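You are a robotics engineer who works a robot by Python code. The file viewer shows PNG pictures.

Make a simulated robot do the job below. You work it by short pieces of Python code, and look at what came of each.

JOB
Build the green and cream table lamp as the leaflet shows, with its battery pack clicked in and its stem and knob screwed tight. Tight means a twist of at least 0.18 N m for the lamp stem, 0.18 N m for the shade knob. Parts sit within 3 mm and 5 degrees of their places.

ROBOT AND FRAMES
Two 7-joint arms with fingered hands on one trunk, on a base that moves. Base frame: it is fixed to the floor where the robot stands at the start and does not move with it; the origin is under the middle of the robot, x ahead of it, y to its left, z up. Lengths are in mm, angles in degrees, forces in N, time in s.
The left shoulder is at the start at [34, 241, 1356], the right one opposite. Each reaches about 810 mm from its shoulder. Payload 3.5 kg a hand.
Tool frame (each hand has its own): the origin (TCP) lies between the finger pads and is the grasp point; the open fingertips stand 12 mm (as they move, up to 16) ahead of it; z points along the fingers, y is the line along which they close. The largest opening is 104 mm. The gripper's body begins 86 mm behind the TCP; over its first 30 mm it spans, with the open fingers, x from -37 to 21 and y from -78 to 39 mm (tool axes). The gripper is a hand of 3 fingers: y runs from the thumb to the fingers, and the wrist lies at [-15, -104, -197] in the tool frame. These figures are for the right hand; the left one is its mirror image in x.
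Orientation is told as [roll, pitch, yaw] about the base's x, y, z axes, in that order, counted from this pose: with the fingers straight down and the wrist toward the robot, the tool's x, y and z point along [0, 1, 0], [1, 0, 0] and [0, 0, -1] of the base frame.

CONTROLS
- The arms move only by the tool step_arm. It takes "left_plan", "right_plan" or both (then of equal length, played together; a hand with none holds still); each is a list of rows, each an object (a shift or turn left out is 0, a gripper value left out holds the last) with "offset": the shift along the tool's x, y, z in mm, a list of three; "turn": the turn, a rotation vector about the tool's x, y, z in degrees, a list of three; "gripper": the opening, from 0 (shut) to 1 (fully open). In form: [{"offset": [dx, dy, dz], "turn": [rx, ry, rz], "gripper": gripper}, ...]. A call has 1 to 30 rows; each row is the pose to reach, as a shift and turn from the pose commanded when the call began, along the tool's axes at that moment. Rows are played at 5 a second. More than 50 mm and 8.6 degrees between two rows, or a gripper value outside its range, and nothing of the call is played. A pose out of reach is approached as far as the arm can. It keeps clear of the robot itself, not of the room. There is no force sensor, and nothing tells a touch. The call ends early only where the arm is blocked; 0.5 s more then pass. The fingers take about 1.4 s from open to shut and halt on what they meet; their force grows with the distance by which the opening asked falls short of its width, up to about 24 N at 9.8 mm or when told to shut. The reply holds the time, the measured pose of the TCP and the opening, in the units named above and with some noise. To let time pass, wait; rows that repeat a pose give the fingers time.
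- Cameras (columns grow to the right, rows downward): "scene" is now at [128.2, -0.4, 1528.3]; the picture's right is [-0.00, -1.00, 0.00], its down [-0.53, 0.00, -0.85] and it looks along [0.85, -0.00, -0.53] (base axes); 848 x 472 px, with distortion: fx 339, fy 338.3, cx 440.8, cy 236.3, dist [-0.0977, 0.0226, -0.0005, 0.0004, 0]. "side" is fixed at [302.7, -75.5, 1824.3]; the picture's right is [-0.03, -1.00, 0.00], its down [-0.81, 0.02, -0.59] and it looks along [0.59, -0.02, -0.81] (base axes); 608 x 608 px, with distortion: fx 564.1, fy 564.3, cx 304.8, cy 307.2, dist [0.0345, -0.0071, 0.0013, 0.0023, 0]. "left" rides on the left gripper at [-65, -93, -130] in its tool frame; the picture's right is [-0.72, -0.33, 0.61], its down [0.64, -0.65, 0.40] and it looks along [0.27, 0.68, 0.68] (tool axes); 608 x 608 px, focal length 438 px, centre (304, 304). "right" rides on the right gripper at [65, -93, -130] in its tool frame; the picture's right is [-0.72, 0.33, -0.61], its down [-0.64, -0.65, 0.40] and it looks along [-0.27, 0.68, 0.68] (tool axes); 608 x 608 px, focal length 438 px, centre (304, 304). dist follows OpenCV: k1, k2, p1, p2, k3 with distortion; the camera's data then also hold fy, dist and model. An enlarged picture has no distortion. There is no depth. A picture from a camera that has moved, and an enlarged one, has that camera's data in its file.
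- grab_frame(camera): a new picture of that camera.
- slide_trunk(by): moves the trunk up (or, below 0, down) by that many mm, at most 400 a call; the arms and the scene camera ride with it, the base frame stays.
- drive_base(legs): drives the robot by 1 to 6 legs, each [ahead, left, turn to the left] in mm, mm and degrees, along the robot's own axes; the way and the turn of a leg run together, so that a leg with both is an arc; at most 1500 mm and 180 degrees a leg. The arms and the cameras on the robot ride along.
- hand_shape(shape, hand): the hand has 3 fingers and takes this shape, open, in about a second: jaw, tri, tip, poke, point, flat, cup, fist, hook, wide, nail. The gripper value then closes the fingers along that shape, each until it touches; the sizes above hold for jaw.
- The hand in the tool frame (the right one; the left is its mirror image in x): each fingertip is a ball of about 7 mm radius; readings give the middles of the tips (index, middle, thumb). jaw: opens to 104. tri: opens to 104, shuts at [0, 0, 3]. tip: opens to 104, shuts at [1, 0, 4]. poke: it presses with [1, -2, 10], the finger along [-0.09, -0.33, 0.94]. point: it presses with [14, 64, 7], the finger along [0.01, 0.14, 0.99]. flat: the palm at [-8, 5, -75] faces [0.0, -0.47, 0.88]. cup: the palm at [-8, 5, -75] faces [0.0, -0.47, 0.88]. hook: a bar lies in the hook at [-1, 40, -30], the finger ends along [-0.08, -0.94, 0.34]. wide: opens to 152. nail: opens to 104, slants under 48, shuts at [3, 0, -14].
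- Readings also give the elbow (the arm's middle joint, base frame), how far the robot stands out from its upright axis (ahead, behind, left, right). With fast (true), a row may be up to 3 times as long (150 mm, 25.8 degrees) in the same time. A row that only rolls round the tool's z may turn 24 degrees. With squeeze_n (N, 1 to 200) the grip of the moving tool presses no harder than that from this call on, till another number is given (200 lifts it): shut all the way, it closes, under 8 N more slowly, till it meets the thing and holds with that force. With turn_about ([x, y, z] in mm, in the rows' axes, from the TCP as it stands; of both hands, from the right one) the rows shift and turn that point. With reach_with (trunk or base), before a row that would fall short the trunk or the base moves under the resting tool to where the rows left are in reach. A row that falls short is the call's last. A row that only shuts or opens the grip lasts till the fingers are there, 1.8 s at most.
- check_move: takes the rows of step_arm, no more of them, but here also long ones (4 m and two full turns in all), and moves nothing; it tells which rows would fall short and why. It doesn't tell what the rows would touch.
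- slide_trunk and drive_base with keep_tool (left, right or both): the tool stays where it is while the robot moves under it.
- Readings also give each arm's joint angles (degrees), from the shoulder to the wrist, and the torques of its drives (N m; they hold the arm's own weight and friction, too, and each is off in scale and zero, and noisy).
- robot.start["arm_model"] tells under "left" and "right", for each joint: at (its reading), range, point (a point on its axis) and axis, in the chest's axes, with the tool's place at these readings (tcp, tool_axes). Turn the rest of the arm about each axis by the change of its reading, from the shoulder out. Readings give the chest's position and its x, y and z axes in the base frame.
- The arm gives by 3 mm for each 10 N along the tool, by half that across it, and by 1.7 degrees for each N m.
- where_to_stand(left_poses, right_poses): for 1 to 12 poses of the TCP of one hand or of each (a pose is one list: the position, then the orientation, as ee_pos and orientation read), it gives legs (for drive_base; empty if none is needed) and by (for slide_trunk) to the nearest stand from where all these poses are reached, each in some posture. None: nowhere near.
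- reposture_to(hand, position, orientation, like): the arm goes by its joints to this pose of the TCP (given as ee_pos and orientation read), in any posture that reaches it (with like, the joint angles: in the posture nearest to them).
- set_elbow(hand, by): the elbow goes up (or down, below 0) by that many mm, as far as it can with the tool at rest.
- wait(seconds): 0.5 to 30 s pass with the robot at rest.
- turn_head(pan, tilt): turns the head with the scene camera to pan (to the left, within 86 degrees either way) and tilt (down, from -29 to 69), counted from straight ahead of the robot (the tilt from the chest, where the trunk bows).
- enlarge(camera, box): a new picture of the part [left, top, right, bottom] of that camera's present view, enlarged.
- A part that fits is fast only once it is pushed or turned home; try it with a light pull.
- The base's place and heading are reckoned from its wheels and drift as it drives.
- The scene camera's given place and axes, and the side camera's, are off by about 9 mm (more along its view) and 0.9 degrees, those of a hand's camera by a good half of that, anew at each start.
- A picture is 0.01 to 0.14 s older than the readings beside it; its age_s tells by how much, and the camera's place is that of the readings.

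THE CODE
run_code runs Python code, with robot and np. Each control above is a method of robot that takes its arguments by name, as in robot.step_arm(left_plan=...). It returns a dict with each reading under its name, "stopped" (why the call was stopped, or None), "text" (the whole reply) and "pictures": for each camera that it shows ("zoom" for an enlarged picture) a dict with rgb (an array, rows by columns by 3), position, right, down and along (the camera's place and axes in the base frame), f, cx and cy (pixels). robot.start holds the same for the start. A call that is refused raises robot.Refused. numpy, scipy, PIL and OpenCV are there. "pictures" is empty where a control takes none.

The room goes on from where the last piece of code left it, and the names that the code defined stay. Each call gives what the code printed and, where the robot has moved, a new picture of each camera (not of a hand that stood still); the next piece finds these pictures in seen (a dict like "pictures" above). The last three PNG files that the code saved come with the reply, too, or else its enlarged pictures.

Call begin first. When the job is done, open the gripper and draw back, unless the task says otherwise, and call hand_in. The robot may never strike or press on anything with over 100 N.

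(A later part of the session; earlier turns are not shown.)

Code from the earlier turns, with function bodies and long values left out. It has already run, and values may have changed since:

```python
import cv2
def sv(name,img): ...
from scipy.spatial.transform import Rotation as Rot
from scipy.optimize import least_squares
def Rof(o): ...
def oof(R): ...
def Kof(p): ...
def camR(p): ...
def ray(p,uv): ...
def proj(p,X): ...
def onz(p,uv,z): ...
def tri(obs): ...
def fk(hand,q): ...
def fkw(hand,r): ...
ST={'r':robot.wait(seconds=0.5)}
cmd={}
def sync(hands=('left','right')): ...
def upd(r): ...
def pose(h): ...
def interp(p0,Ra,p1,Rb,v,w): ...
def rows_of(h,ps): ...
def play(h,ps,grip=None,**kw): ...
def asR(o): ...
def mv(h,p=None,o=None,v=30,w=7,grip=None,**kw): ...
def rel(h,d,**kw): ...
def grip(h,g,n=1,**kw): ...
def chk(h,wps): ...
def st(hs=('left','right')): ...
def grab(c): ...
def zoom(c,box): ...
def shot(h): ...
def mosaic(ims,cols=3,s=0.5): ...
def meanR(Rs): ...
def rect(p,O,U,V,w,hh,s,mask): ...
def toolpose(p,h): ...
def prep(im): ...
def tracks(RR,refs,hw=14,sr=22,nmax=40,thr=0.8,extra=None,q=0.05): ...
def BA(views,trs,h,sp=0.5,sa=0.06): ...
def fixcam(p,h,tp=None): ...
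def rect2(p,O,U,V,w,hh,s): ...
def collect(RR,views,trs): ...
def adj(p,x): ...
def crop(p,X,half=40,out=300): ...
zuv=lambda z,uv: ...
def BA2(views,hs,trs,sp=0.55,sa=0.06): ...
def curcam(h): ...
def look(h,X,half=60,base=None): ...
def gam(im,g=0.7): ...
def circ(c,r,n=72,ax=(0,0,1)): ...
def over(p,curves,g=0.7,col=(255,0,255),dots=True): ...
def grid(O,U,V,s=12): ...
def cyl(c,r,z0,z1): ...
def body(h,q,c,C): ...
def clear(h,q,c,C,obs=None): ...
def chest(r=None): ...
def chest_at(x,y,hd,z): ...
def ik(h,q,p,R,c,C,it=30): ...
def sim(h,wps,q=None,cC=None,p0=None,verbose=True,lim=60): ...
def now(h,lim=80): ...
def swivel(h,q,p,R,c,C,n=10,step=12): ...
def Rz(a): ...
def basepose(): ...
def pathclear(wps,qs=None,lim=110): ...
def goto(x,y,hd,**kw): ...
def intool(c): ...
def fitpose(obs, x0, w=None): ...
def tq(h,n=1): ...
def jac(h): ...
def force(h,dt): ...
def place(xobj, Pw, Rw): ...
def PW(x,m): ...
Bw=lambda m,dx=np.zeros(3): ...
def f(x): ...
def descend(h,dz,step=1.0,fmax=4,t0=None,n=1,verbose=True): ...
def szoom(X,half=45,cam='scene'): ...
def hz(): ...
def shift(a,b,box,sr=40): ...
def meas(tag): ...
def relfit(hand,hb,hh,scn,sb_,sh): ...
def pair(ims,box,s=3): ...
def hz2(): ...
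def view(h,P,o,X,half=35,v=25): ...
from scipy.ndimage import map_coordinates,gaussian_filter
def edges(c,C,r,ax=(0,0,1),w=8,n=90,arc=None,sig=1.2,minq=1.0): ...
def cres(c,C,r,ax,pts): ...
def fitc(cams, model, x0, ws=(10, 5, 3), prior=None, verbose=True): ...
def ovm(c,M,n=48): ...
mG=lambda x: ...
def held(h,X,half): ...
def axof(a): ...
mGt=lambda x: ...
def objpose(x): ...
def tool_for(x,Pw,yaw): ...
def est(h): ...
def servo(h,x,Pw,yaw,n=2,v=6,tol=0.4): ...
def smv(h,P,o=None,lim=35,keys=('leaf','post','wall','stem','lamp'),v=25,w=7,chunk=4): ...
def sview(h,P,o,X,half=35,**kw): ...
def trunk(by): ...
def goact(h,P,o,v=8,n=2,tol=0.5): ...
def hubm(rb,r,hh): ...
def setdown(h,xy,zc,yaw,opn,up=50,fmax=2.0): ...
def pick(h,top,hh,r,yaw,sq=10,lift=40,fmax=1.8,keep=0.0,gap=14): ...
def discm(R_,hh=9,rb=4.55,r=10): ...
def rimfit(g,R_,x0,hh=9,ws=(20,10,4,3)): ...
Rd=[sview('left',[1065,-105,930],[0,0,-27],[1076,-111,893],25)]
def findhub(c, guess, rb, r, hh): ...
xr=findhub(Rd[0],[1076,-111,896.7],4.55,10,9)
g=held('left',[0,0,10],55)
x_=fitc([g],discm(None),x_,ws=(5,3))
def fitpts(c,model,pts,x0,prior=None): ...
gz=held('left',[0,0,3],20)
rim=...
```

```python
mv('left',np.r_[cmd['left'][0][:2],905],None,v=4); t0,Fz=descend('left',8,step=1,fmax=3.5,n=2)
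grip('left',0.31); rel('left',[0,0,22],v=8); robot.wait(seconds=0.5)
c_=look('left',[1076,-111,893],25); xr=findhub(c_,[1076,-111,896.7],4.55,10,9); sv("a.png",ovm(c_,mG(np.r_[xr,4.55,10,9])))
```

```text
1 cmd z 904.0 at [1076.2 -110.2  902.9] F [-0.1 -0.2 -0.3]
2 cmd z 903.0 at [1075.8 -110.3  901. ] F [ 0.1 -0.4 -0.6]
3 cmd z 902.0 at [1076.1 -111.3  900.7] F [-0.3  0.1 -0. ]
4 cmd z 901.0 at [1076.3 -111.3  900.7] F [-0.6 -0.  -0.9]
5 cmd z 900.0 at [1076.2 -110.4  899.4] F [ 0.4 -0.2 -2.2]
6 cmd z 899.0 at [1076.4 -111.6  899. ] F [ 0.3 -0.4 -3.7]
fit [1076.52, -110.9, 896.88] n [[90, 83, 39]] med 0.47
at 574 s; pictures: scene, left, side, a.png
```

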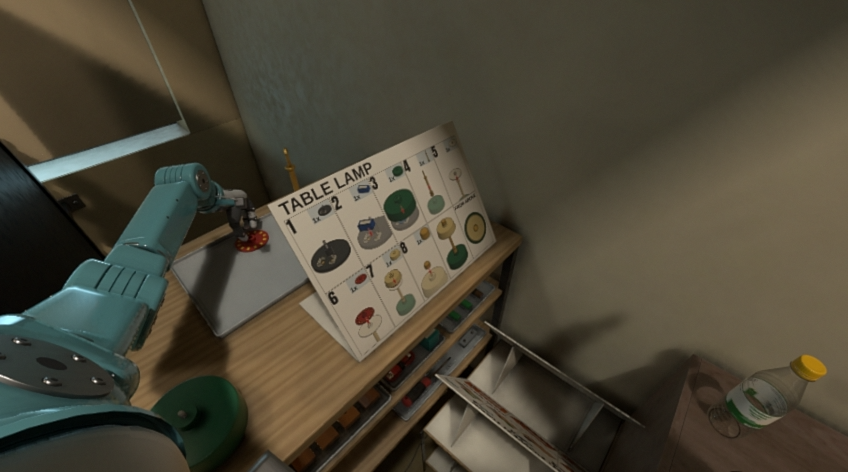

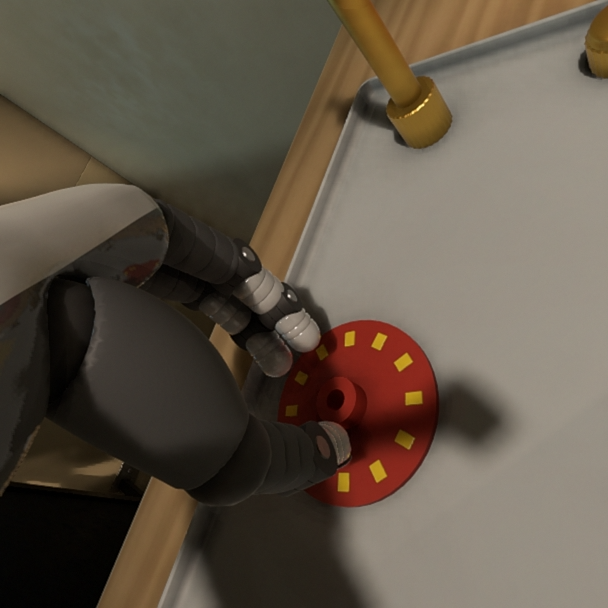

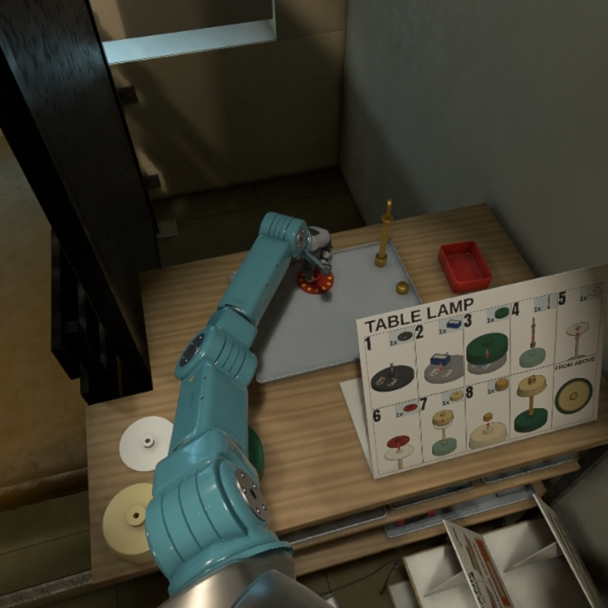

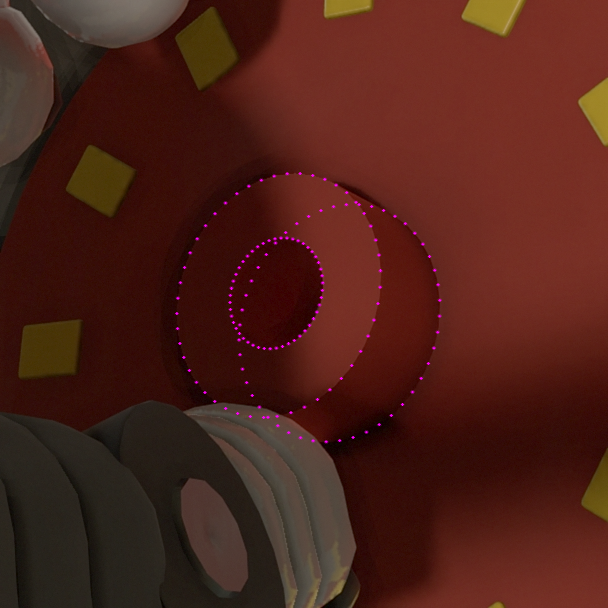

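```python
def pick2(h,top,hh,r,yaw,sq=9,press=4,gap=9,pitch=-2,lift=15):
    grip(h,min(1,(2*r+gap)/104))
    goact(h,[top[0],top[1],top[2]+16],[0,pitch,yaw],v=12)
    mv(h,np.r_[cmd[h][0][:2],top[2]-hh+11+4],None,v=5)
    t0,Fz=descend(h,10,step=1,fmax=press,n=3,verbose=False); print('touch',cmd[h][0],est(h)[0],Fz)
    grip(h,0.0,n=3,squeeze_n=sq); print(ST['r'][h+'_opening'],ST['r'][h+'_fingertips'],force(h,tq(h,2)-t0))
    rel(h,[0,0,9],v=3)
    if lift>9: rel(h,[0,0,lift-9],v=10)
    print(ST['r'][h+'_opening'],ST['r'][h+'_fingertips'])
def redfit(x0):
    g=held('left',[0,0,10],55); im=g['rgb'].astype(float); m=((im[...,0]>1.7*im[...,2]+4)&(im[...,0]>18)).astype(np.uint8)
    m=cv2.morphologyEx(m,cv2.MORPH_OPEN,np.ones((5,5),np.uint8)); 
    x=fitc([g],lambda x:discm(40)(x)[:1],x0,ws=(30,15,6,3),prior=lambda y:(y[:3]-np.array([0,-1,1.5]))/1.0)
    x=fitc([g],lambda x:discm(40)(x)[:1],x,ws=(3,))
    return g,x
pick2('left',xr,9,10,-27)
g,xR=redfit([0,-1.5,1.5,-2,0]); sv("a.png",ovm(g,discm(40)(xR),72))
```

```text
touch [1077.9 -112.   898.9] [1076.4 -111.8  899.7] [ 0.  -0.  -4.2]
14.6 [[-8.5, 15.2, 4.5], [9.0, 14.9, 4.2], [-0.1, -11.8, 1.8]] [ 0.3 -0.5 -4.1]
14.0 [[-8.5, 15.2, 4.5], [9.0, 14.9, 4.2], [-0.3, -10.9, 2.8]]
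fit [-1.19, 1.27, 2.67, -0.14, 1.75] n [[69]] med 0.42
fit [-1.18, 1.26, 2.69, -0.09, 1.64] n [[69]] med 0.35
at 588 s; pictures: scene, left, side, a.png
```

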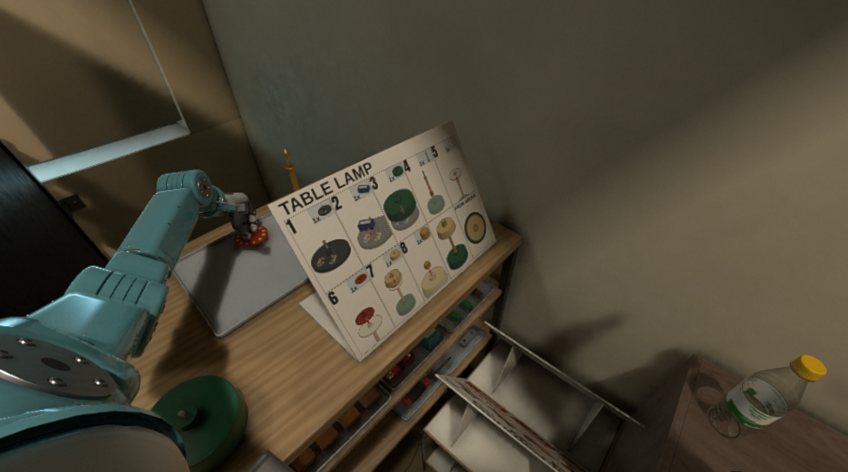

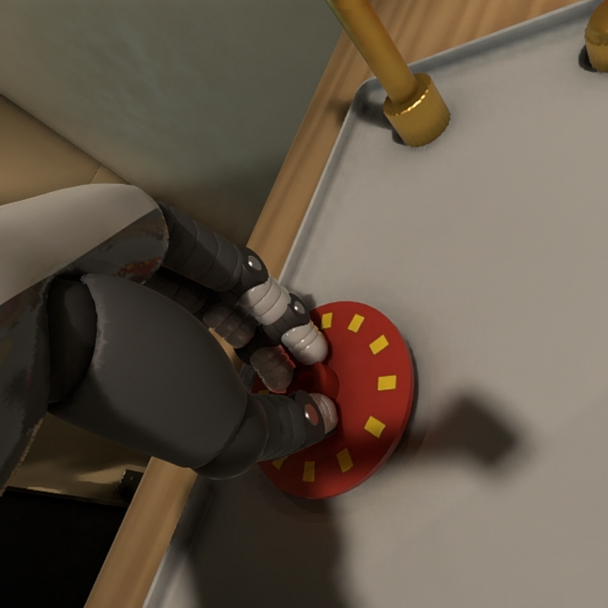

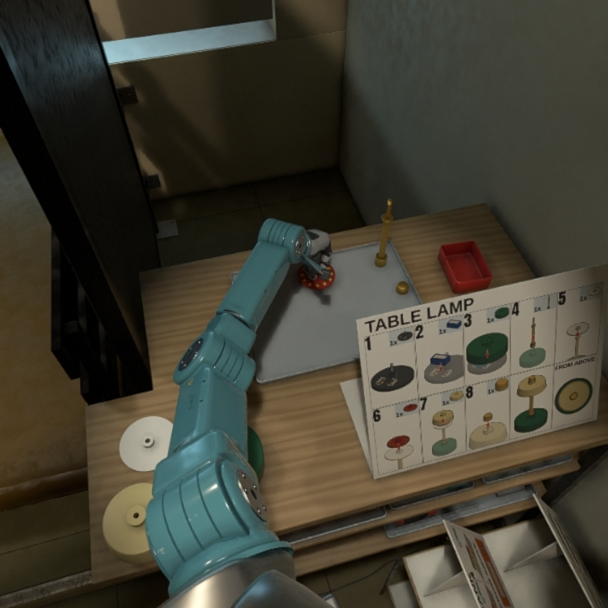

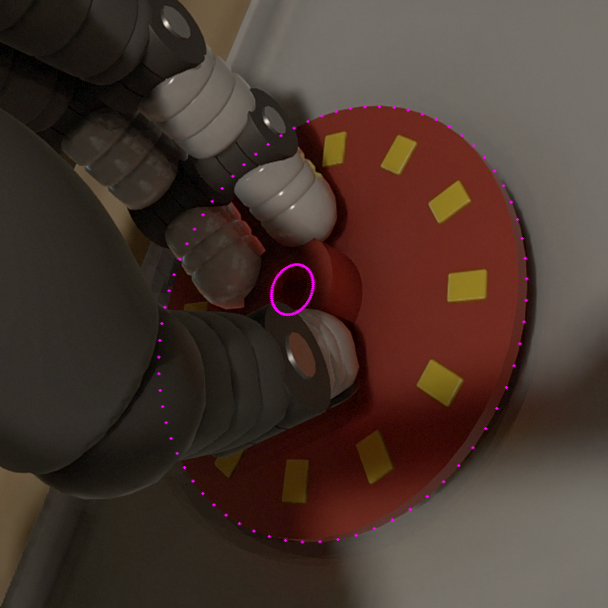

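```python
ia=zoom('left',[230,280,450,500])['rgb']
for d in ([0,0,12],[0,0,-12],[-20,0,0],[20,0,0]): rel('left',d,v=20)
robot.wait(seconds=4); ib=zoom('left',[230,280,450,500])['rgb']
print(shift(ia,ib,(390,250,470,320)),shift(ia,ib,(260,90,380,170)),shift(ia,ib,(180,490,350,560)),ST['r']['left_opening'],ST['r']['left_fingertips'])
sv("a.png",np.hstack([gam(ia),gam(ib)]))
```

```text
[7.7 6.4] [-1.  -2.6] [13.1  4.5] 15.2 [[-9.1, 13.6, 2.7], [9.8, 14.3, 3.0], [1.5, -12.3, 1.7]]
at 595 s; pictures: scene, side, a.png
```

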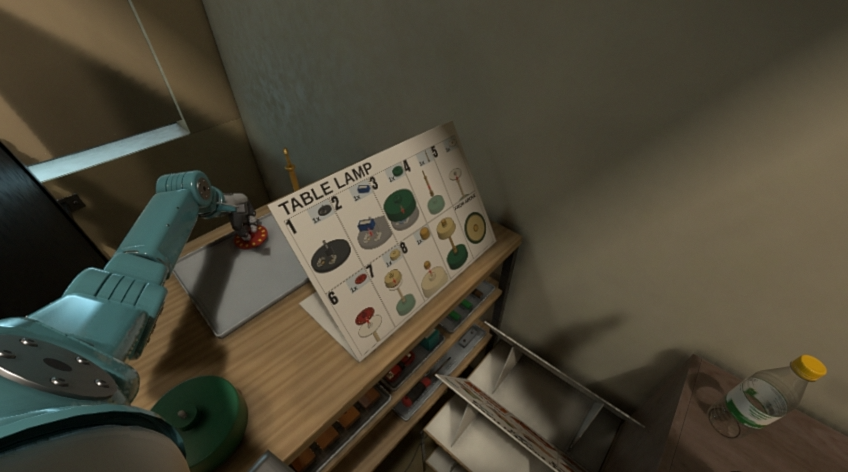

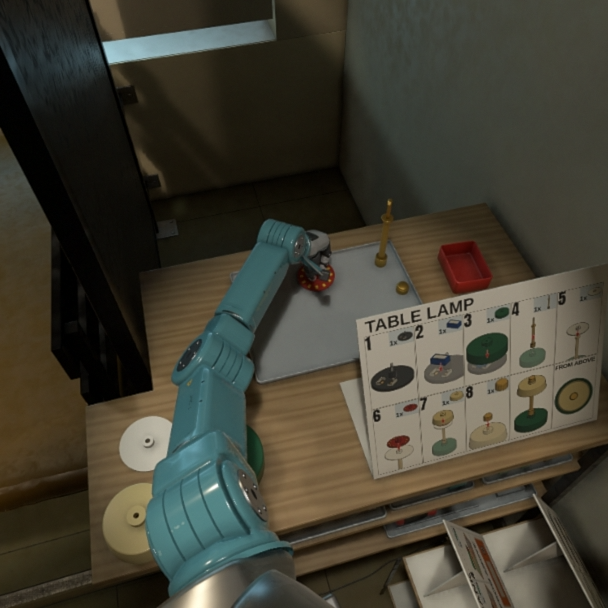

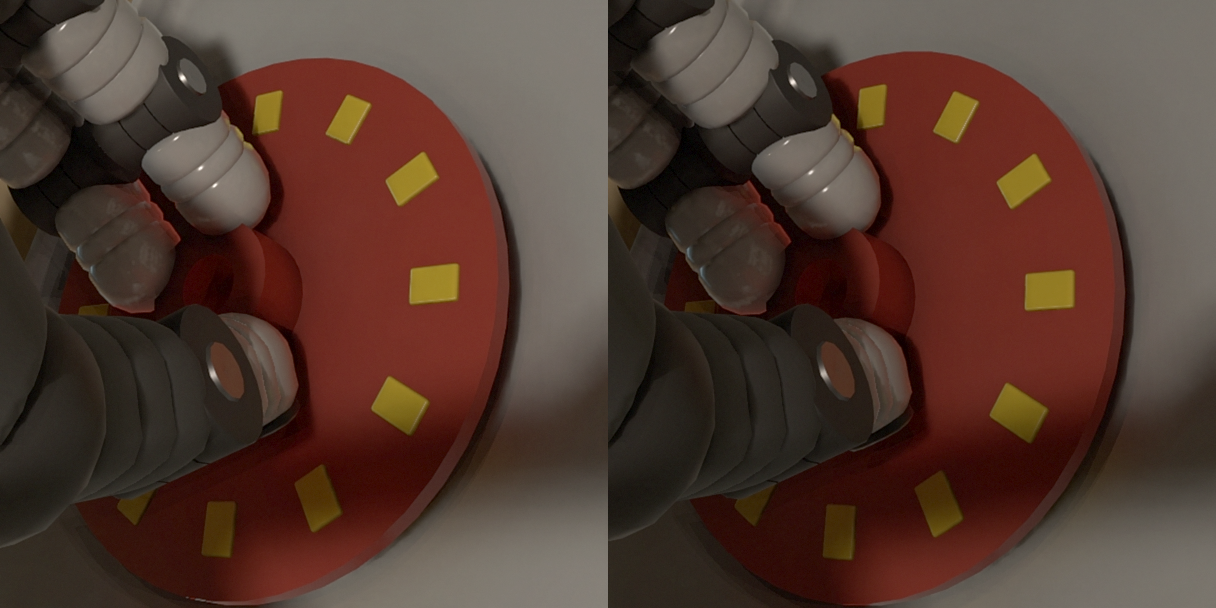

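```python
mv('left',np.r_[cmd['left'][0][:2],905],None,v=4); t0,Fz=descend('left',8,step=1,fmax=2.5,n=2,verbose=False); print(cmd['left'][0],Fz)
grip('left',0.31); rel('left',[0,0,45],v=10); mv('left',None,[0,0,-27])
upd(robot.hand_shape(shape='nail',hand='left'))
ims_=[]
for g_ in (0.4,0.3,0.18):
    grip('left',g_); print(g_,ST['r']['left_opening'],ST['r']['left_fingertips']); ims_.append(gam(look('left',cmd['left'][0]+[0,0,10],40)['rgb']))
sv("a.png",np.hstack(ims_)); sv("b.png",gam(szoom(cmd['left'][0],36)['rgb']))
```

```text
[1077.9 -112.   899. ] [ 1.5 -0.2 -4.7]
0.4 42.3 [[-1.1, 28.7, -14.1], [9.5, -4.0, -47.6], [-1.5, -30.7, -15.4]]
0.3 31.6 [[-1.7, 21.3, -14.5], [9.5, -4.0, -47.6], [-2.3, -24.2, -15.9]]
0.18 18.6 [[-4.1, 15.4, -13.7], [9.3, -3.9, -47.9], [-2.4, -15.6, -15.7]]
at 611 s; pictures: scene, left, side, a.png, b.png
```

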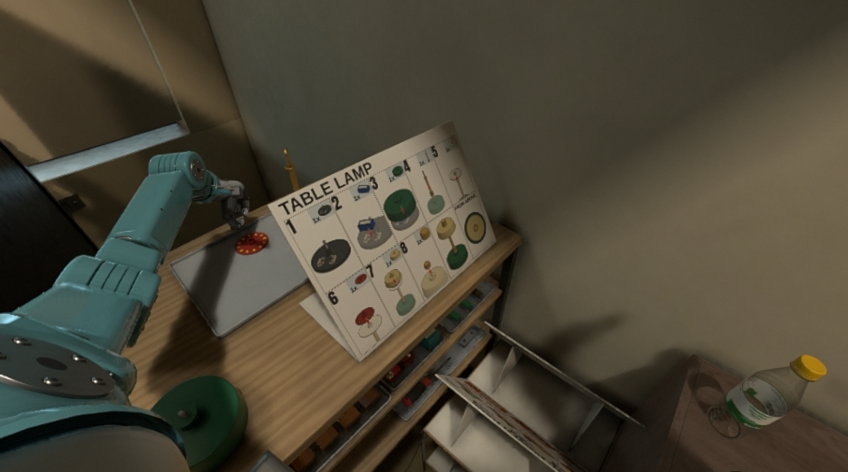

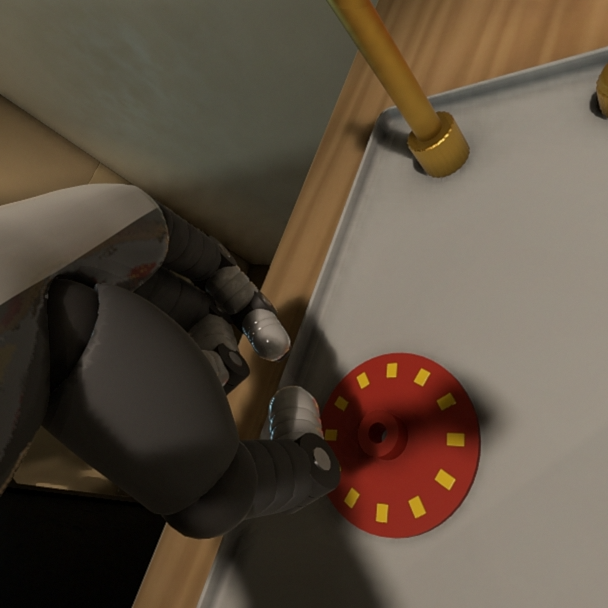

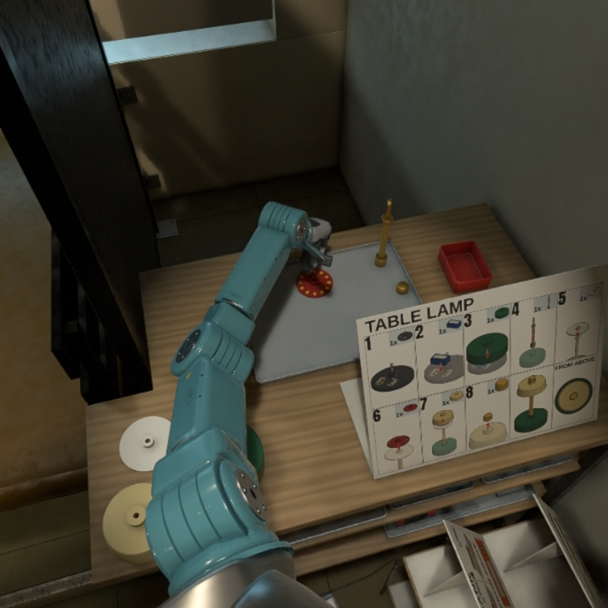

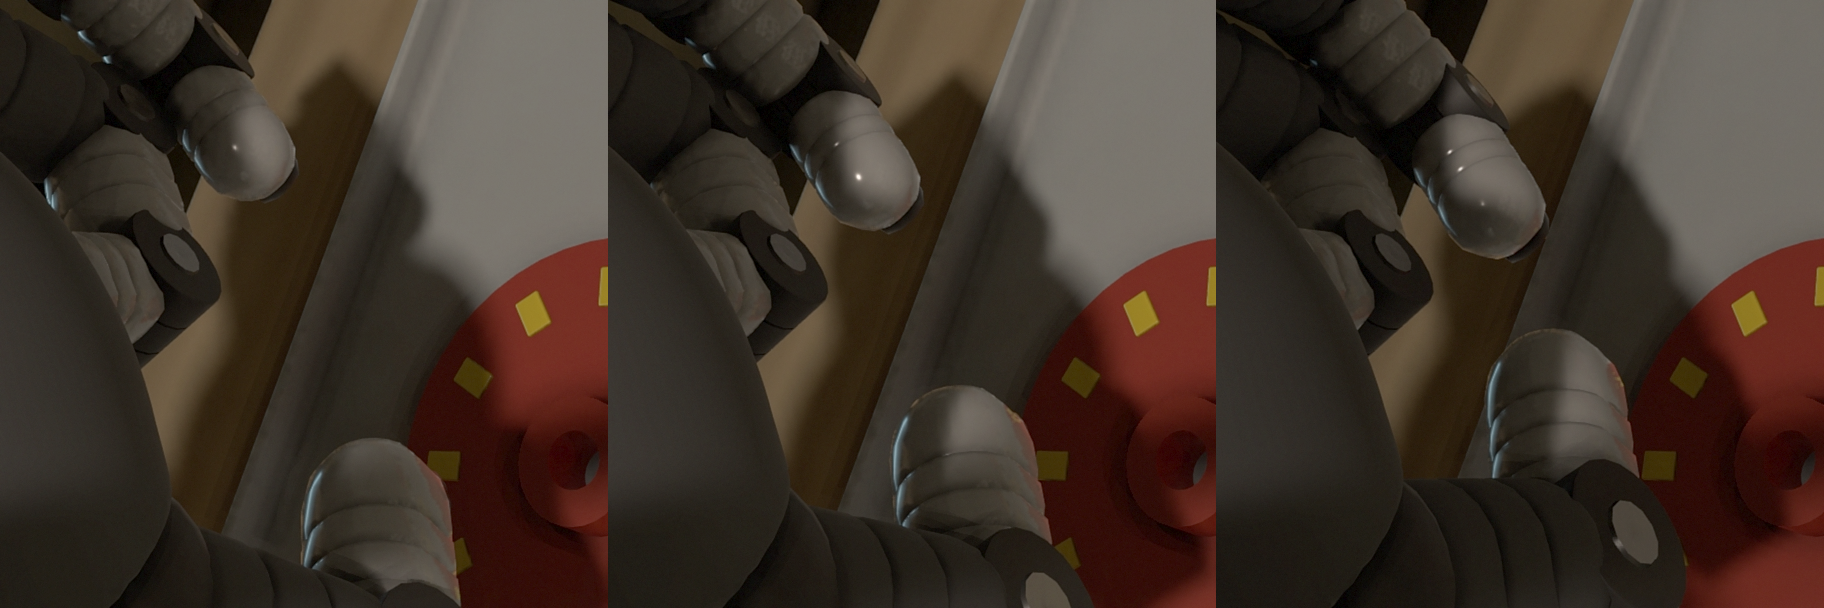

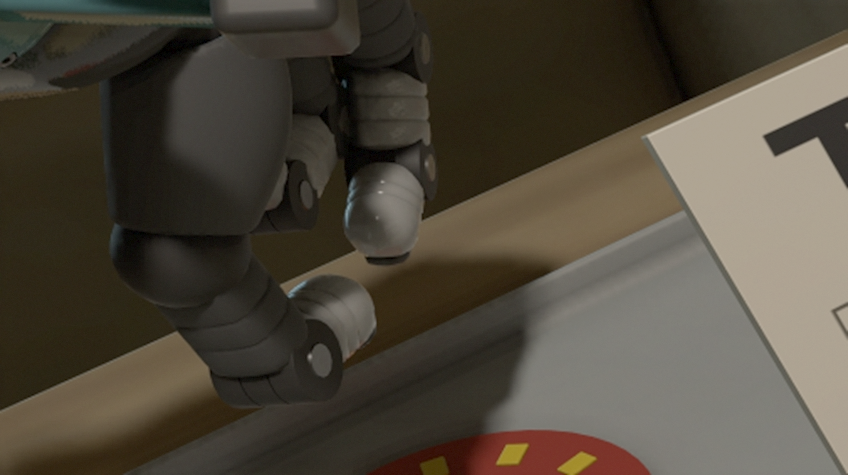

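```python
upd(robot.hand_shape(shape='tri',hand='left')); grip('left',0.3)
mv('left',[1068,-106,925],[0,0,-27],v=10); robot.wait(seconds=0.5)
c_=look('left',[1076,-111,893],25); xr=findhub(c_,[1076,-111,896.7],4.55,10,9)
pick2('left',xr,9,10,-27,sq=4,press=3,pitch=-1,lift=9,gap=8)
def creep(n=3,dt=3):
    ia=zoom('left',[230,280,450,500])['rgb']; G=gam(ia)
    for i in range(n):
        for d in ([0,0,6],[0,0,-6]): rel('left',d,v=20)
        robot.wait(seconds=dt); ib=zoom('left',[230,280,450,500])['rgb']
        print(shift(ia,ib,(380,230,480,330)),shift(ia,ib,(260,90,380,170)),shift(ia,ib,(180,470,350,560)),ST['r']['left_opening'])
    return np.hstack([G,gam(ib)])
sv("a.png",creep())
```

```text
fit [1066.82, -108.84, 897.41] n [[85, 85, 41]] med 0.04
touch [1066.8 -108.8  900.4] [1066.7 -109.   899.7] [ 0.6 -0.4 -3.5]
15.0 [[-7.5, 15.8, 3.8], [8.4, 15.7, 4.5], [0.2, -12.6, 3.5]] [ 0.4  0.2 -3. ]
13.8 [[-7.5, 15.8, 3.8], [8.4, 15.7, 4.5], [0.2, -12.6, 3.5]]
[5.2 8.4] [6.7 8.1] [-4.3  3.2] 13.6
[5.2 8.4] [6.7 8.1] [-4.3  3.2] 12.5
[ 5.7 12.6] [ 8.1 10.3] [-6.3  4.8] 12.2
at 639 s; pictures: scene, left, side, a.png
```

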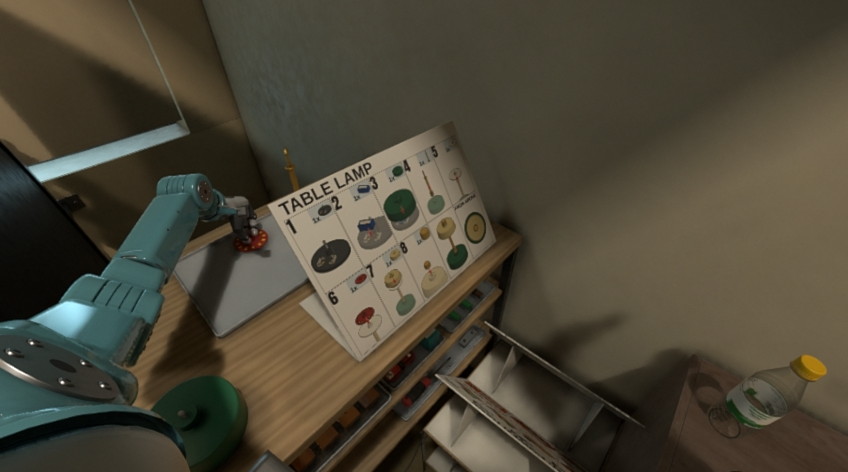

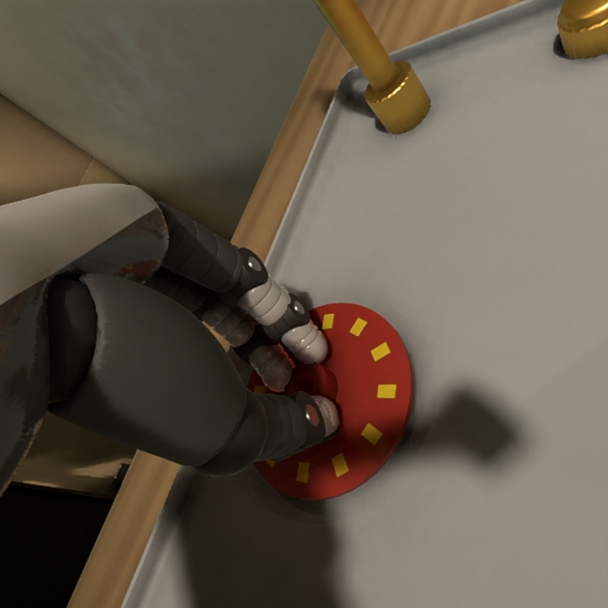

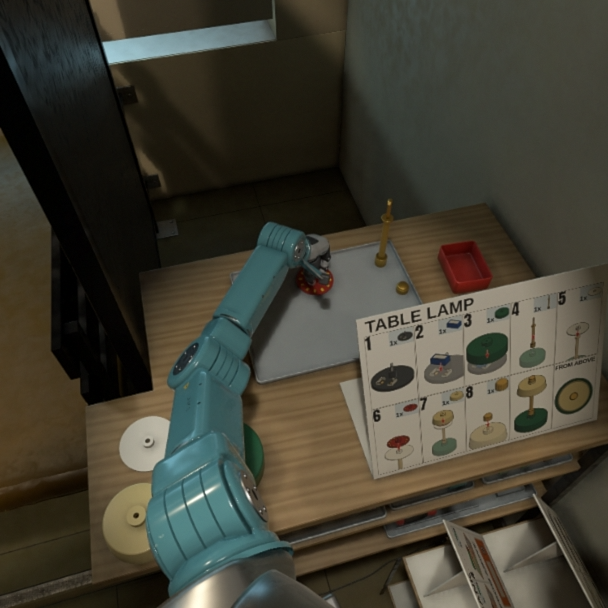

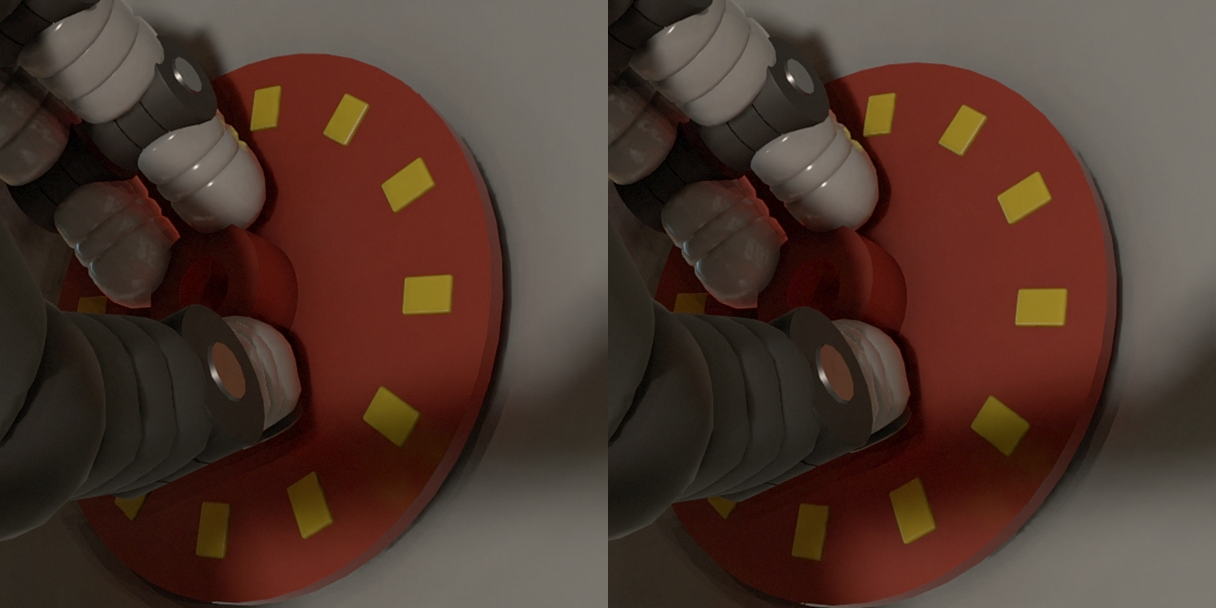

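```python
for uv in [(71,251),(44,425)]: print(np.linalg.norm(onz(Rd[0],uv,896.61-9+0.8)[:2]-[1076.64,-111.03]))
def leds(c):
    im=c['rgb'].astype(float)+1; m=((im[...,1]>0.62*im[...,0])&(im[...,2]<0.45*im[...,1])&(im[...,1]>14)).astype(np.uint8)
    m=cv2.morphologyEx(m,cv2.MORPH_OPEN,np.ones((3,3),np.uint8)); n,l,s,cen=cv2.connectedComponentsWithStats(m)
    a=s[1:,4]; big=np.sort(a)[::-1][:4].mean(); return cen[1:][a>0.55*big]+0.5
def ledfit(c,x0,rl=30,sgn=-1):
    pts=leds(c); axf=lambda x:(axof(x[3:5]) if sgn<0 else -axof(x[3:5]))
    def model(x,ph):
        R=Rot.from_rotvec(np.radians([x[3],x[4],0])).as_matrix(); t=np.radians(ph+30*np.arange(12))
        return x[:3]+np.c_[rl*np.cos(t),rl*np.sin(t),np.full(12,-8.2*sgn)]@R.T
    best=None
    for ph in (0,7,15,22):
        def f(y):
            uv=proj(c,model(y,y[5])); k=np.linalg.norm(pts[:,None]-uv[None],axis=2).argmin(1); return (uv[k]-pts).ravel()
        s=least_squares(f,np.r_[x0,ph],loss='soft_l1',f_scale=1)
        if best is None or s.cost<best.cost: best=s
    print('led',np.round(best.x,2).tolist(),len(pts),round(float(np.abs(best.fun).max()),1)); return best.x[:5]
xR=ledfit(held('left',[0,0,10],50),[0,0,2,0,0])
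for i in range(4):
    for d in ([0,0,10],[-15,0,0],[15,0,0],[0,0,-10]): rel('left',d,v=25)
    robot.wait(seconds=3); xR=ledfit(held('left',[0,0,10],50),xR)
print(ST['r']['left_fingertips'])
```

```text
30.56492524720914
30.75012958648559
led [-2.74, -3.32, -3.72, 0.78, 0.91, 4.91] 6 3.9
led [-3.07, -3.59, -3.78, 2.07, -2.19, 33.82] 6 4.5
led [-3.05, -3.53, -3.63, 1.71, -1.86, 4.05] 6 4.4
led [-3.07, -3.51, -3.64, 1.63, -1.71, 3.94] 6 4.4
led [-2.83, -3.55, -3.63, 1.88, -1.48, 5.66] 6 4.1
[[-8.8, 15.8, 3.7], [9.8, 15.2, 3.4], [-0.1, -11.5, 2.6]]
at 661 s; pictures: scene, side, 1143_zoom.png, 1150_zoom.png, 1157_zoom.png
```

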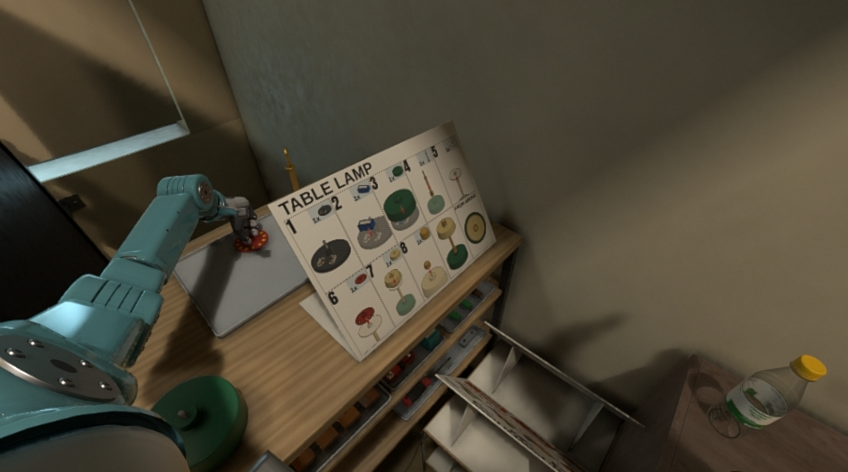

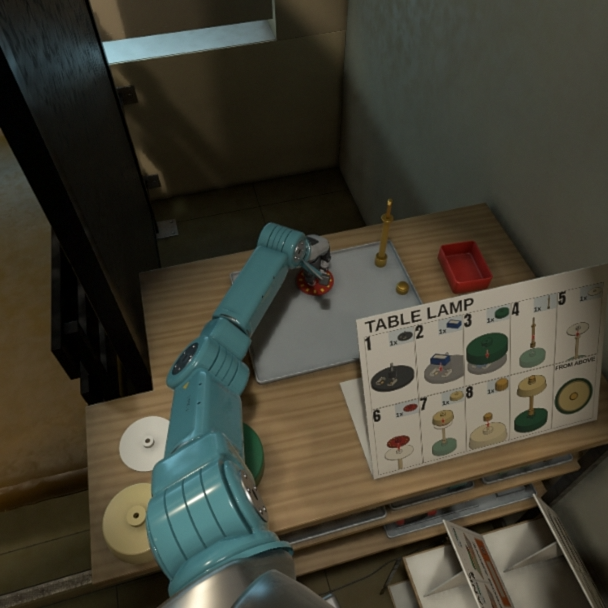

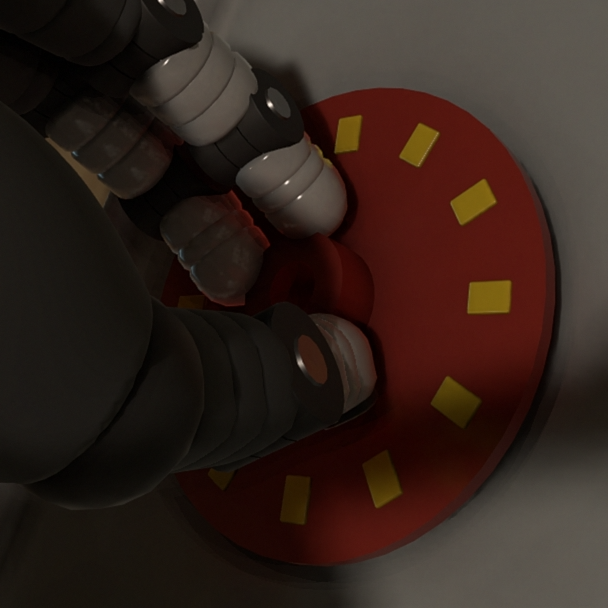

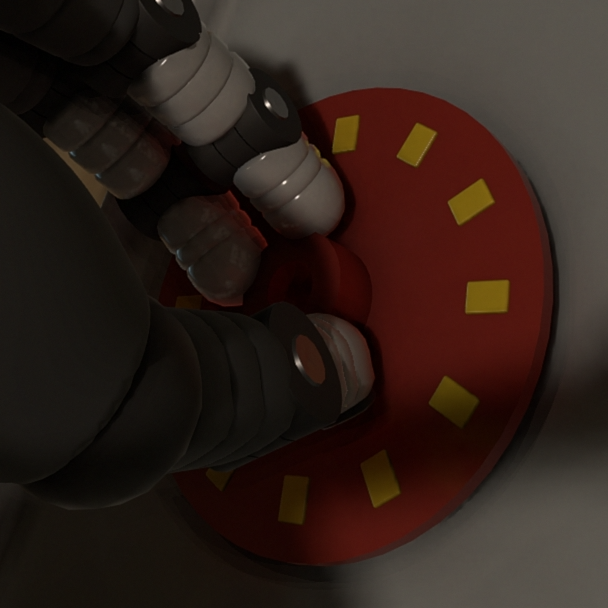

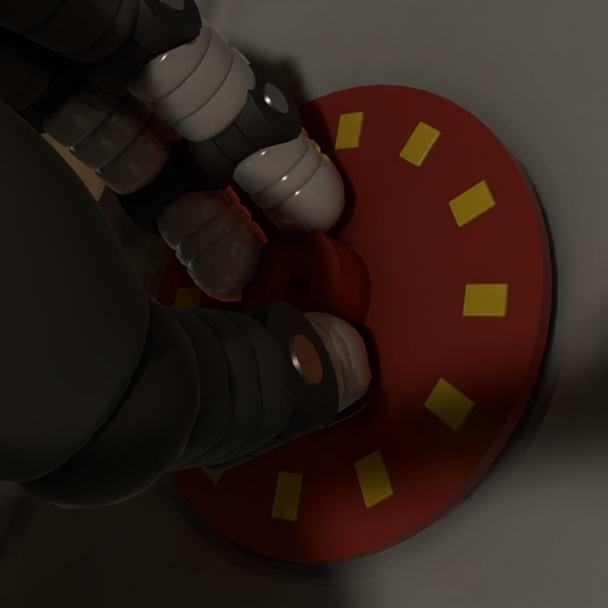

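```python
smv('left',[1060,-105,935],v=10); trunk(70)
pathclear([(40,20,basepose()[2])])
goto(40,20,basepose()[2]); st(('left',)); xR=ledfit(held('left',[0,0,10],50),xR,rl=30.7)
smv('left',[720,-50,1000],[0,0,-35],v=18,lim=25); st(('left',))
print(onz(curcam('left'),proj(curcam('left'),[671,63,947]),947))
```

```text
trunk [234.8, -54.3, 1338.8] {'stem': (89, 'fing')} {}
[ 40.   20.  -64.9] {'l:leaf': (62, 'cam'), 'l:post': (94, 'up'), 'l:stem': (89, 'fing')} L tcp [ 870.9  -44.4 1003.1]
left [ 867.7  -47.1 1002.5] [ -0.2  -1.  -27. ] open 12.2 q [ 17.6  54.   20.   58.8  40.1 -60.3   1.4] elb [ 528.   133.6 1180.5] err [0. 0. 0.]
base [36.5, 20.9, -64.9] chest [42.9, 6.1, 1337.4] out [504.0, 240.0, 771.0, 567.0] t 665.1
led [-0.96, 0.66, 1.49, 0.56, 0.46, 34.49] 7 0.9
left [ 721.5  -48.5 1001.3] [  0.   0. -35.] open 12.2 q [-13.2  42.3  36.1 103.7  37.8 -72.9  13.5] elb [ 451.4  213.1 1125.5] err [1.5 1.5 1.3]
base [36.1, 21.0, -64.9] chest [43.4, 5.8, 1337.4] out [505.0, 240.0, 632.0, 566.0] t 668.7
[671.  63. 947.]
at 669 s; pictures: scene, right, left, side, 1163_zoom.png
```

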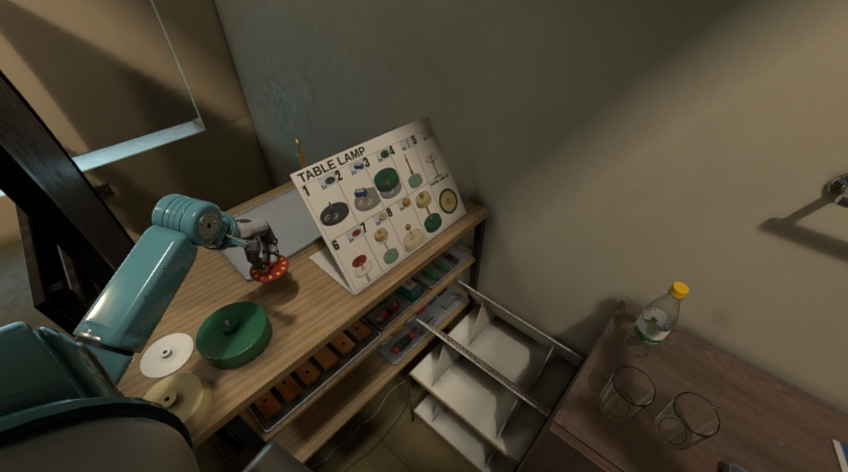

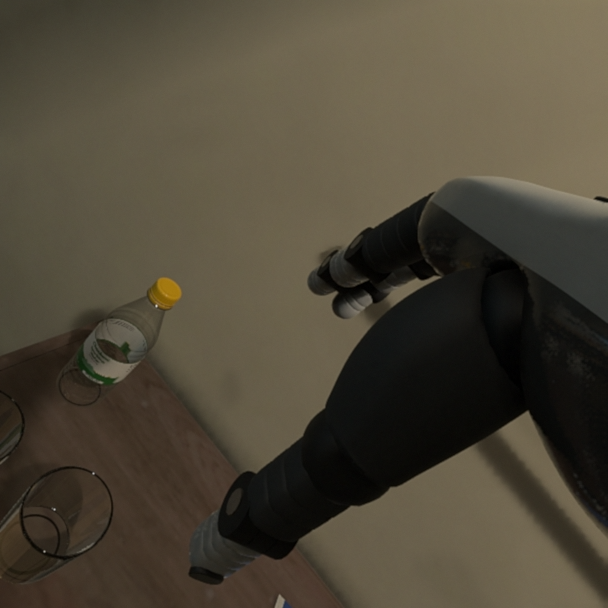

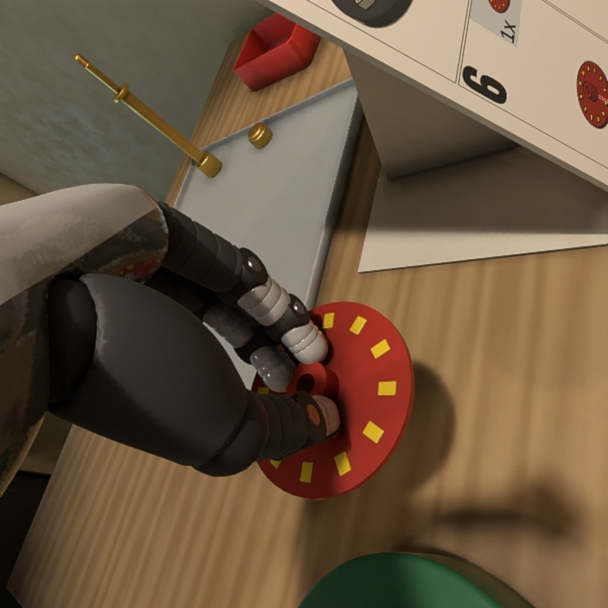

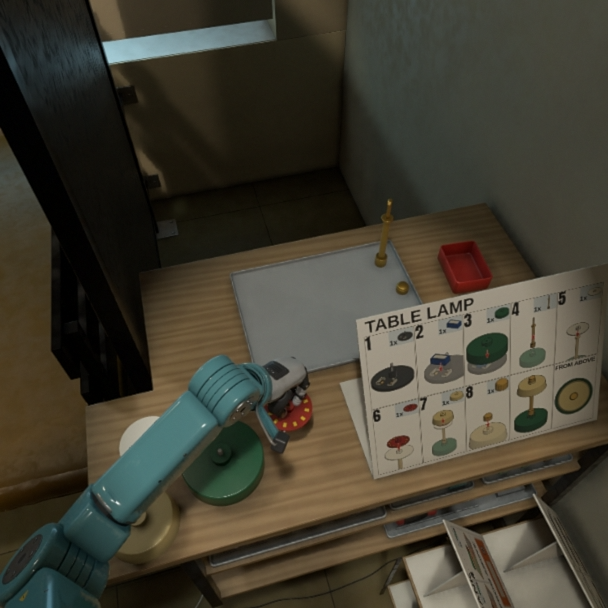

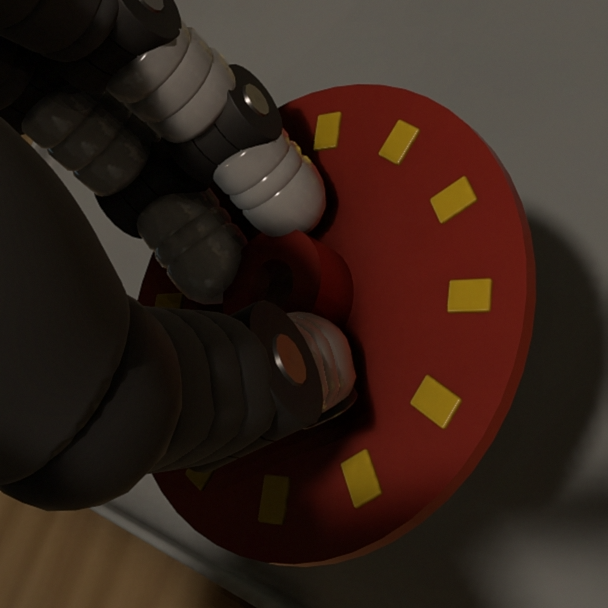

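```python
smv('left',[630,-75,985],[0,0,-45],v=18,lim=25)
setdown('left',(628,-75),895.5,-45,0.3,up=90,fmax=1.8); st(('left',))
trunk(140); smv('left',[660,-150,1200],[0,0,-55],lim=25); smv('left',[735,-245,1210],[0,0,-62],lim=25); st(('left',))
pathclear([(310,-5,basepose()[2])])
```

```text
touch [628.  -75.  898.5] [628.2 -74.  899.2] [ 0.7 -1.2 -1.8]
left [629.9 -75.1 990. ] [ -0.1   0.1 -45. ] open 28.4 q [-19.8  36.2  32.7 119.4  36.2 -74.1  14.1] elb [ 412.1  231.6 1113. ] err [ 1.9 -0.1  0.8]
base [36.1, 21.0, -64.9] chest [43.1, 5.9, 1337.4] out [505.0, 240.0, 535.0, 566.0] t 679.5
trunk [37.6, 17.3, 1476.9] {} {}
left [ 734.3 -244.4 1211.5] [  0.5  -0.2 -62.1] open 28.4 q [ 37.9  46.5  -4.1  71.3  46.6 -74.3  -8.5] elb [ 523.6   58.  1328.4] err [-0.7  0.6  1.5]
base [36.1, 21.0, -64.9] chest [36.7, 17.9, 1477.6] out [596.0, 240.0, 573.0, 564.0] t 686.0
[310.   -5.  -64.9] {'l:leaf': (104, 'fing'), 'l:post': (103, 'up')} L tcp [1008.8 -270.4 1211.7]
at 686 s; pictures: scene, right, left, side
```

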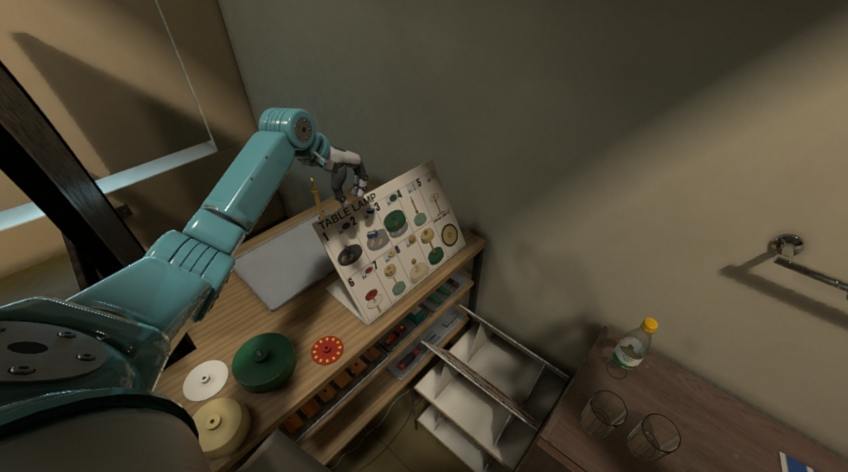

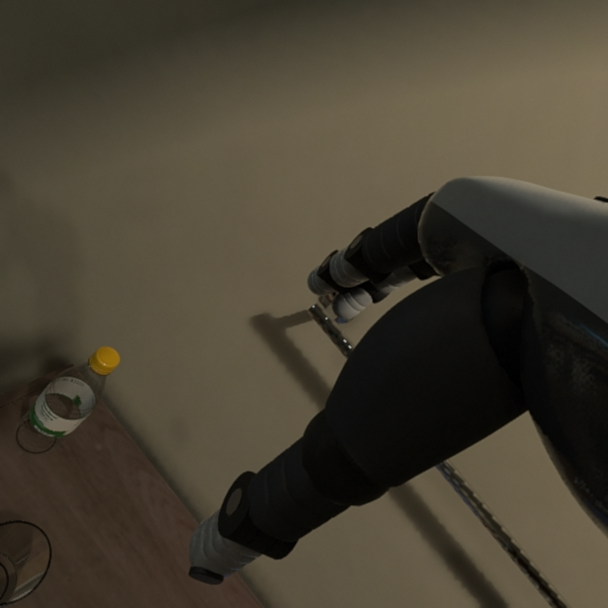

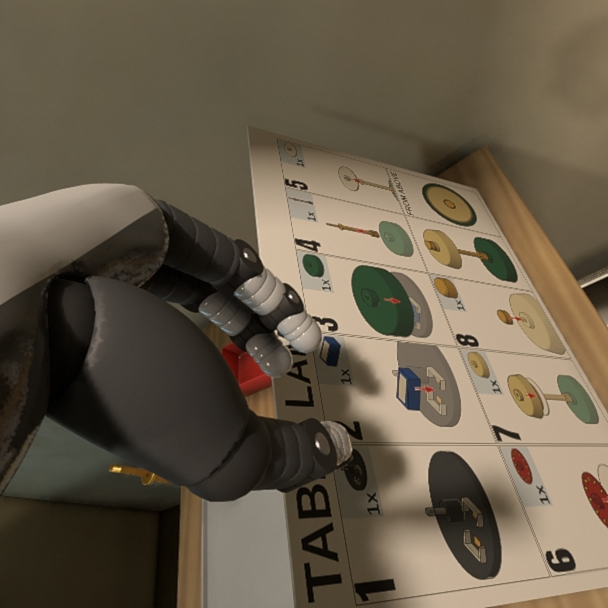

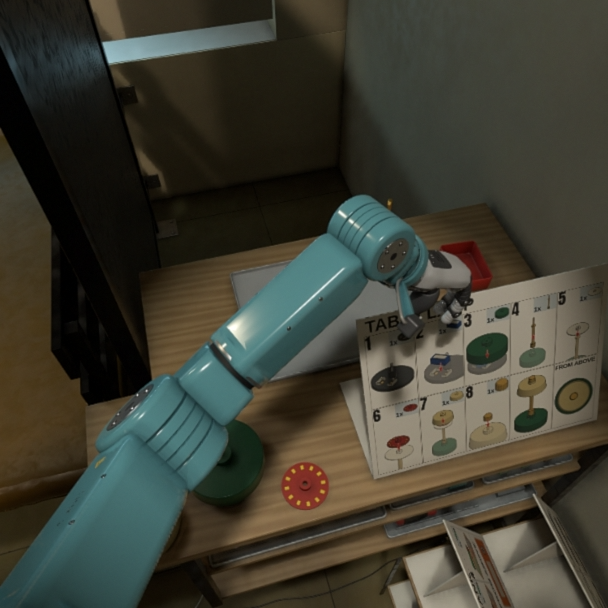

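```python
goto(310,-5,basepose()[2]); grip('left',0.42); trunk(-100)
K=[look('left',[1036,-291,900],25)]
trunk(-100); st(('left',))
K.append(sview('left',[1000,-240,950],[0,0,-55],[1036,-291,898],25,lim=30)); SB=[look('left',[1114,-253,900],25)]
K.append(sview('left',[1025,-280,935],[0,0,-70],[1036,-291,898],25,lim=25))
sv("a.png",np.hstack([gam(v['rgb'],0.8) for v in K])); st(('left',))
```

```text
trunk [319.0, -12.7, 1378.0] {} {}
trunk [326.7, -27.3, 1278.6] {'leaf': (83, 'cam'), 'stem': (56, 'fing')} {}
left [1012.3 -269.1 1013.4] [  0.4  -0.3 -62.2] open 39.4 q [ 35.   50.7  -2.3  79.2  50.3 -74.5  -4.6] elb [ 817.4   43.4 1127. ] err [0. 0. 0.]
base [316.2, -3.6, -64.9] chest [326.7, -27.3, 1278.6] out [599.0, 240.0, 570.0, 574.0] t 697.8
{'post': (55, 'up'), 'stem': (48, 'fing')}
{'stem': (34, 'palm')}
left [1026.1 -279.9  934.7] [ -0.1   0.  -70.2] open 39.4 q [ 37.1  45.9  -5.6  61.7  55.8 -64.  -24. ] elb [ 806.8   23.6 1112.6] err [ 1.1  0.1 -0.3]
base [316.2, -3.7, -64.9] chest [326.3, -28.8, 1275.8] out [616.0, 240.0, 599.0, 574.0] t 700.4
at 701 s; pictures: scene, right, left, side, a.png
```

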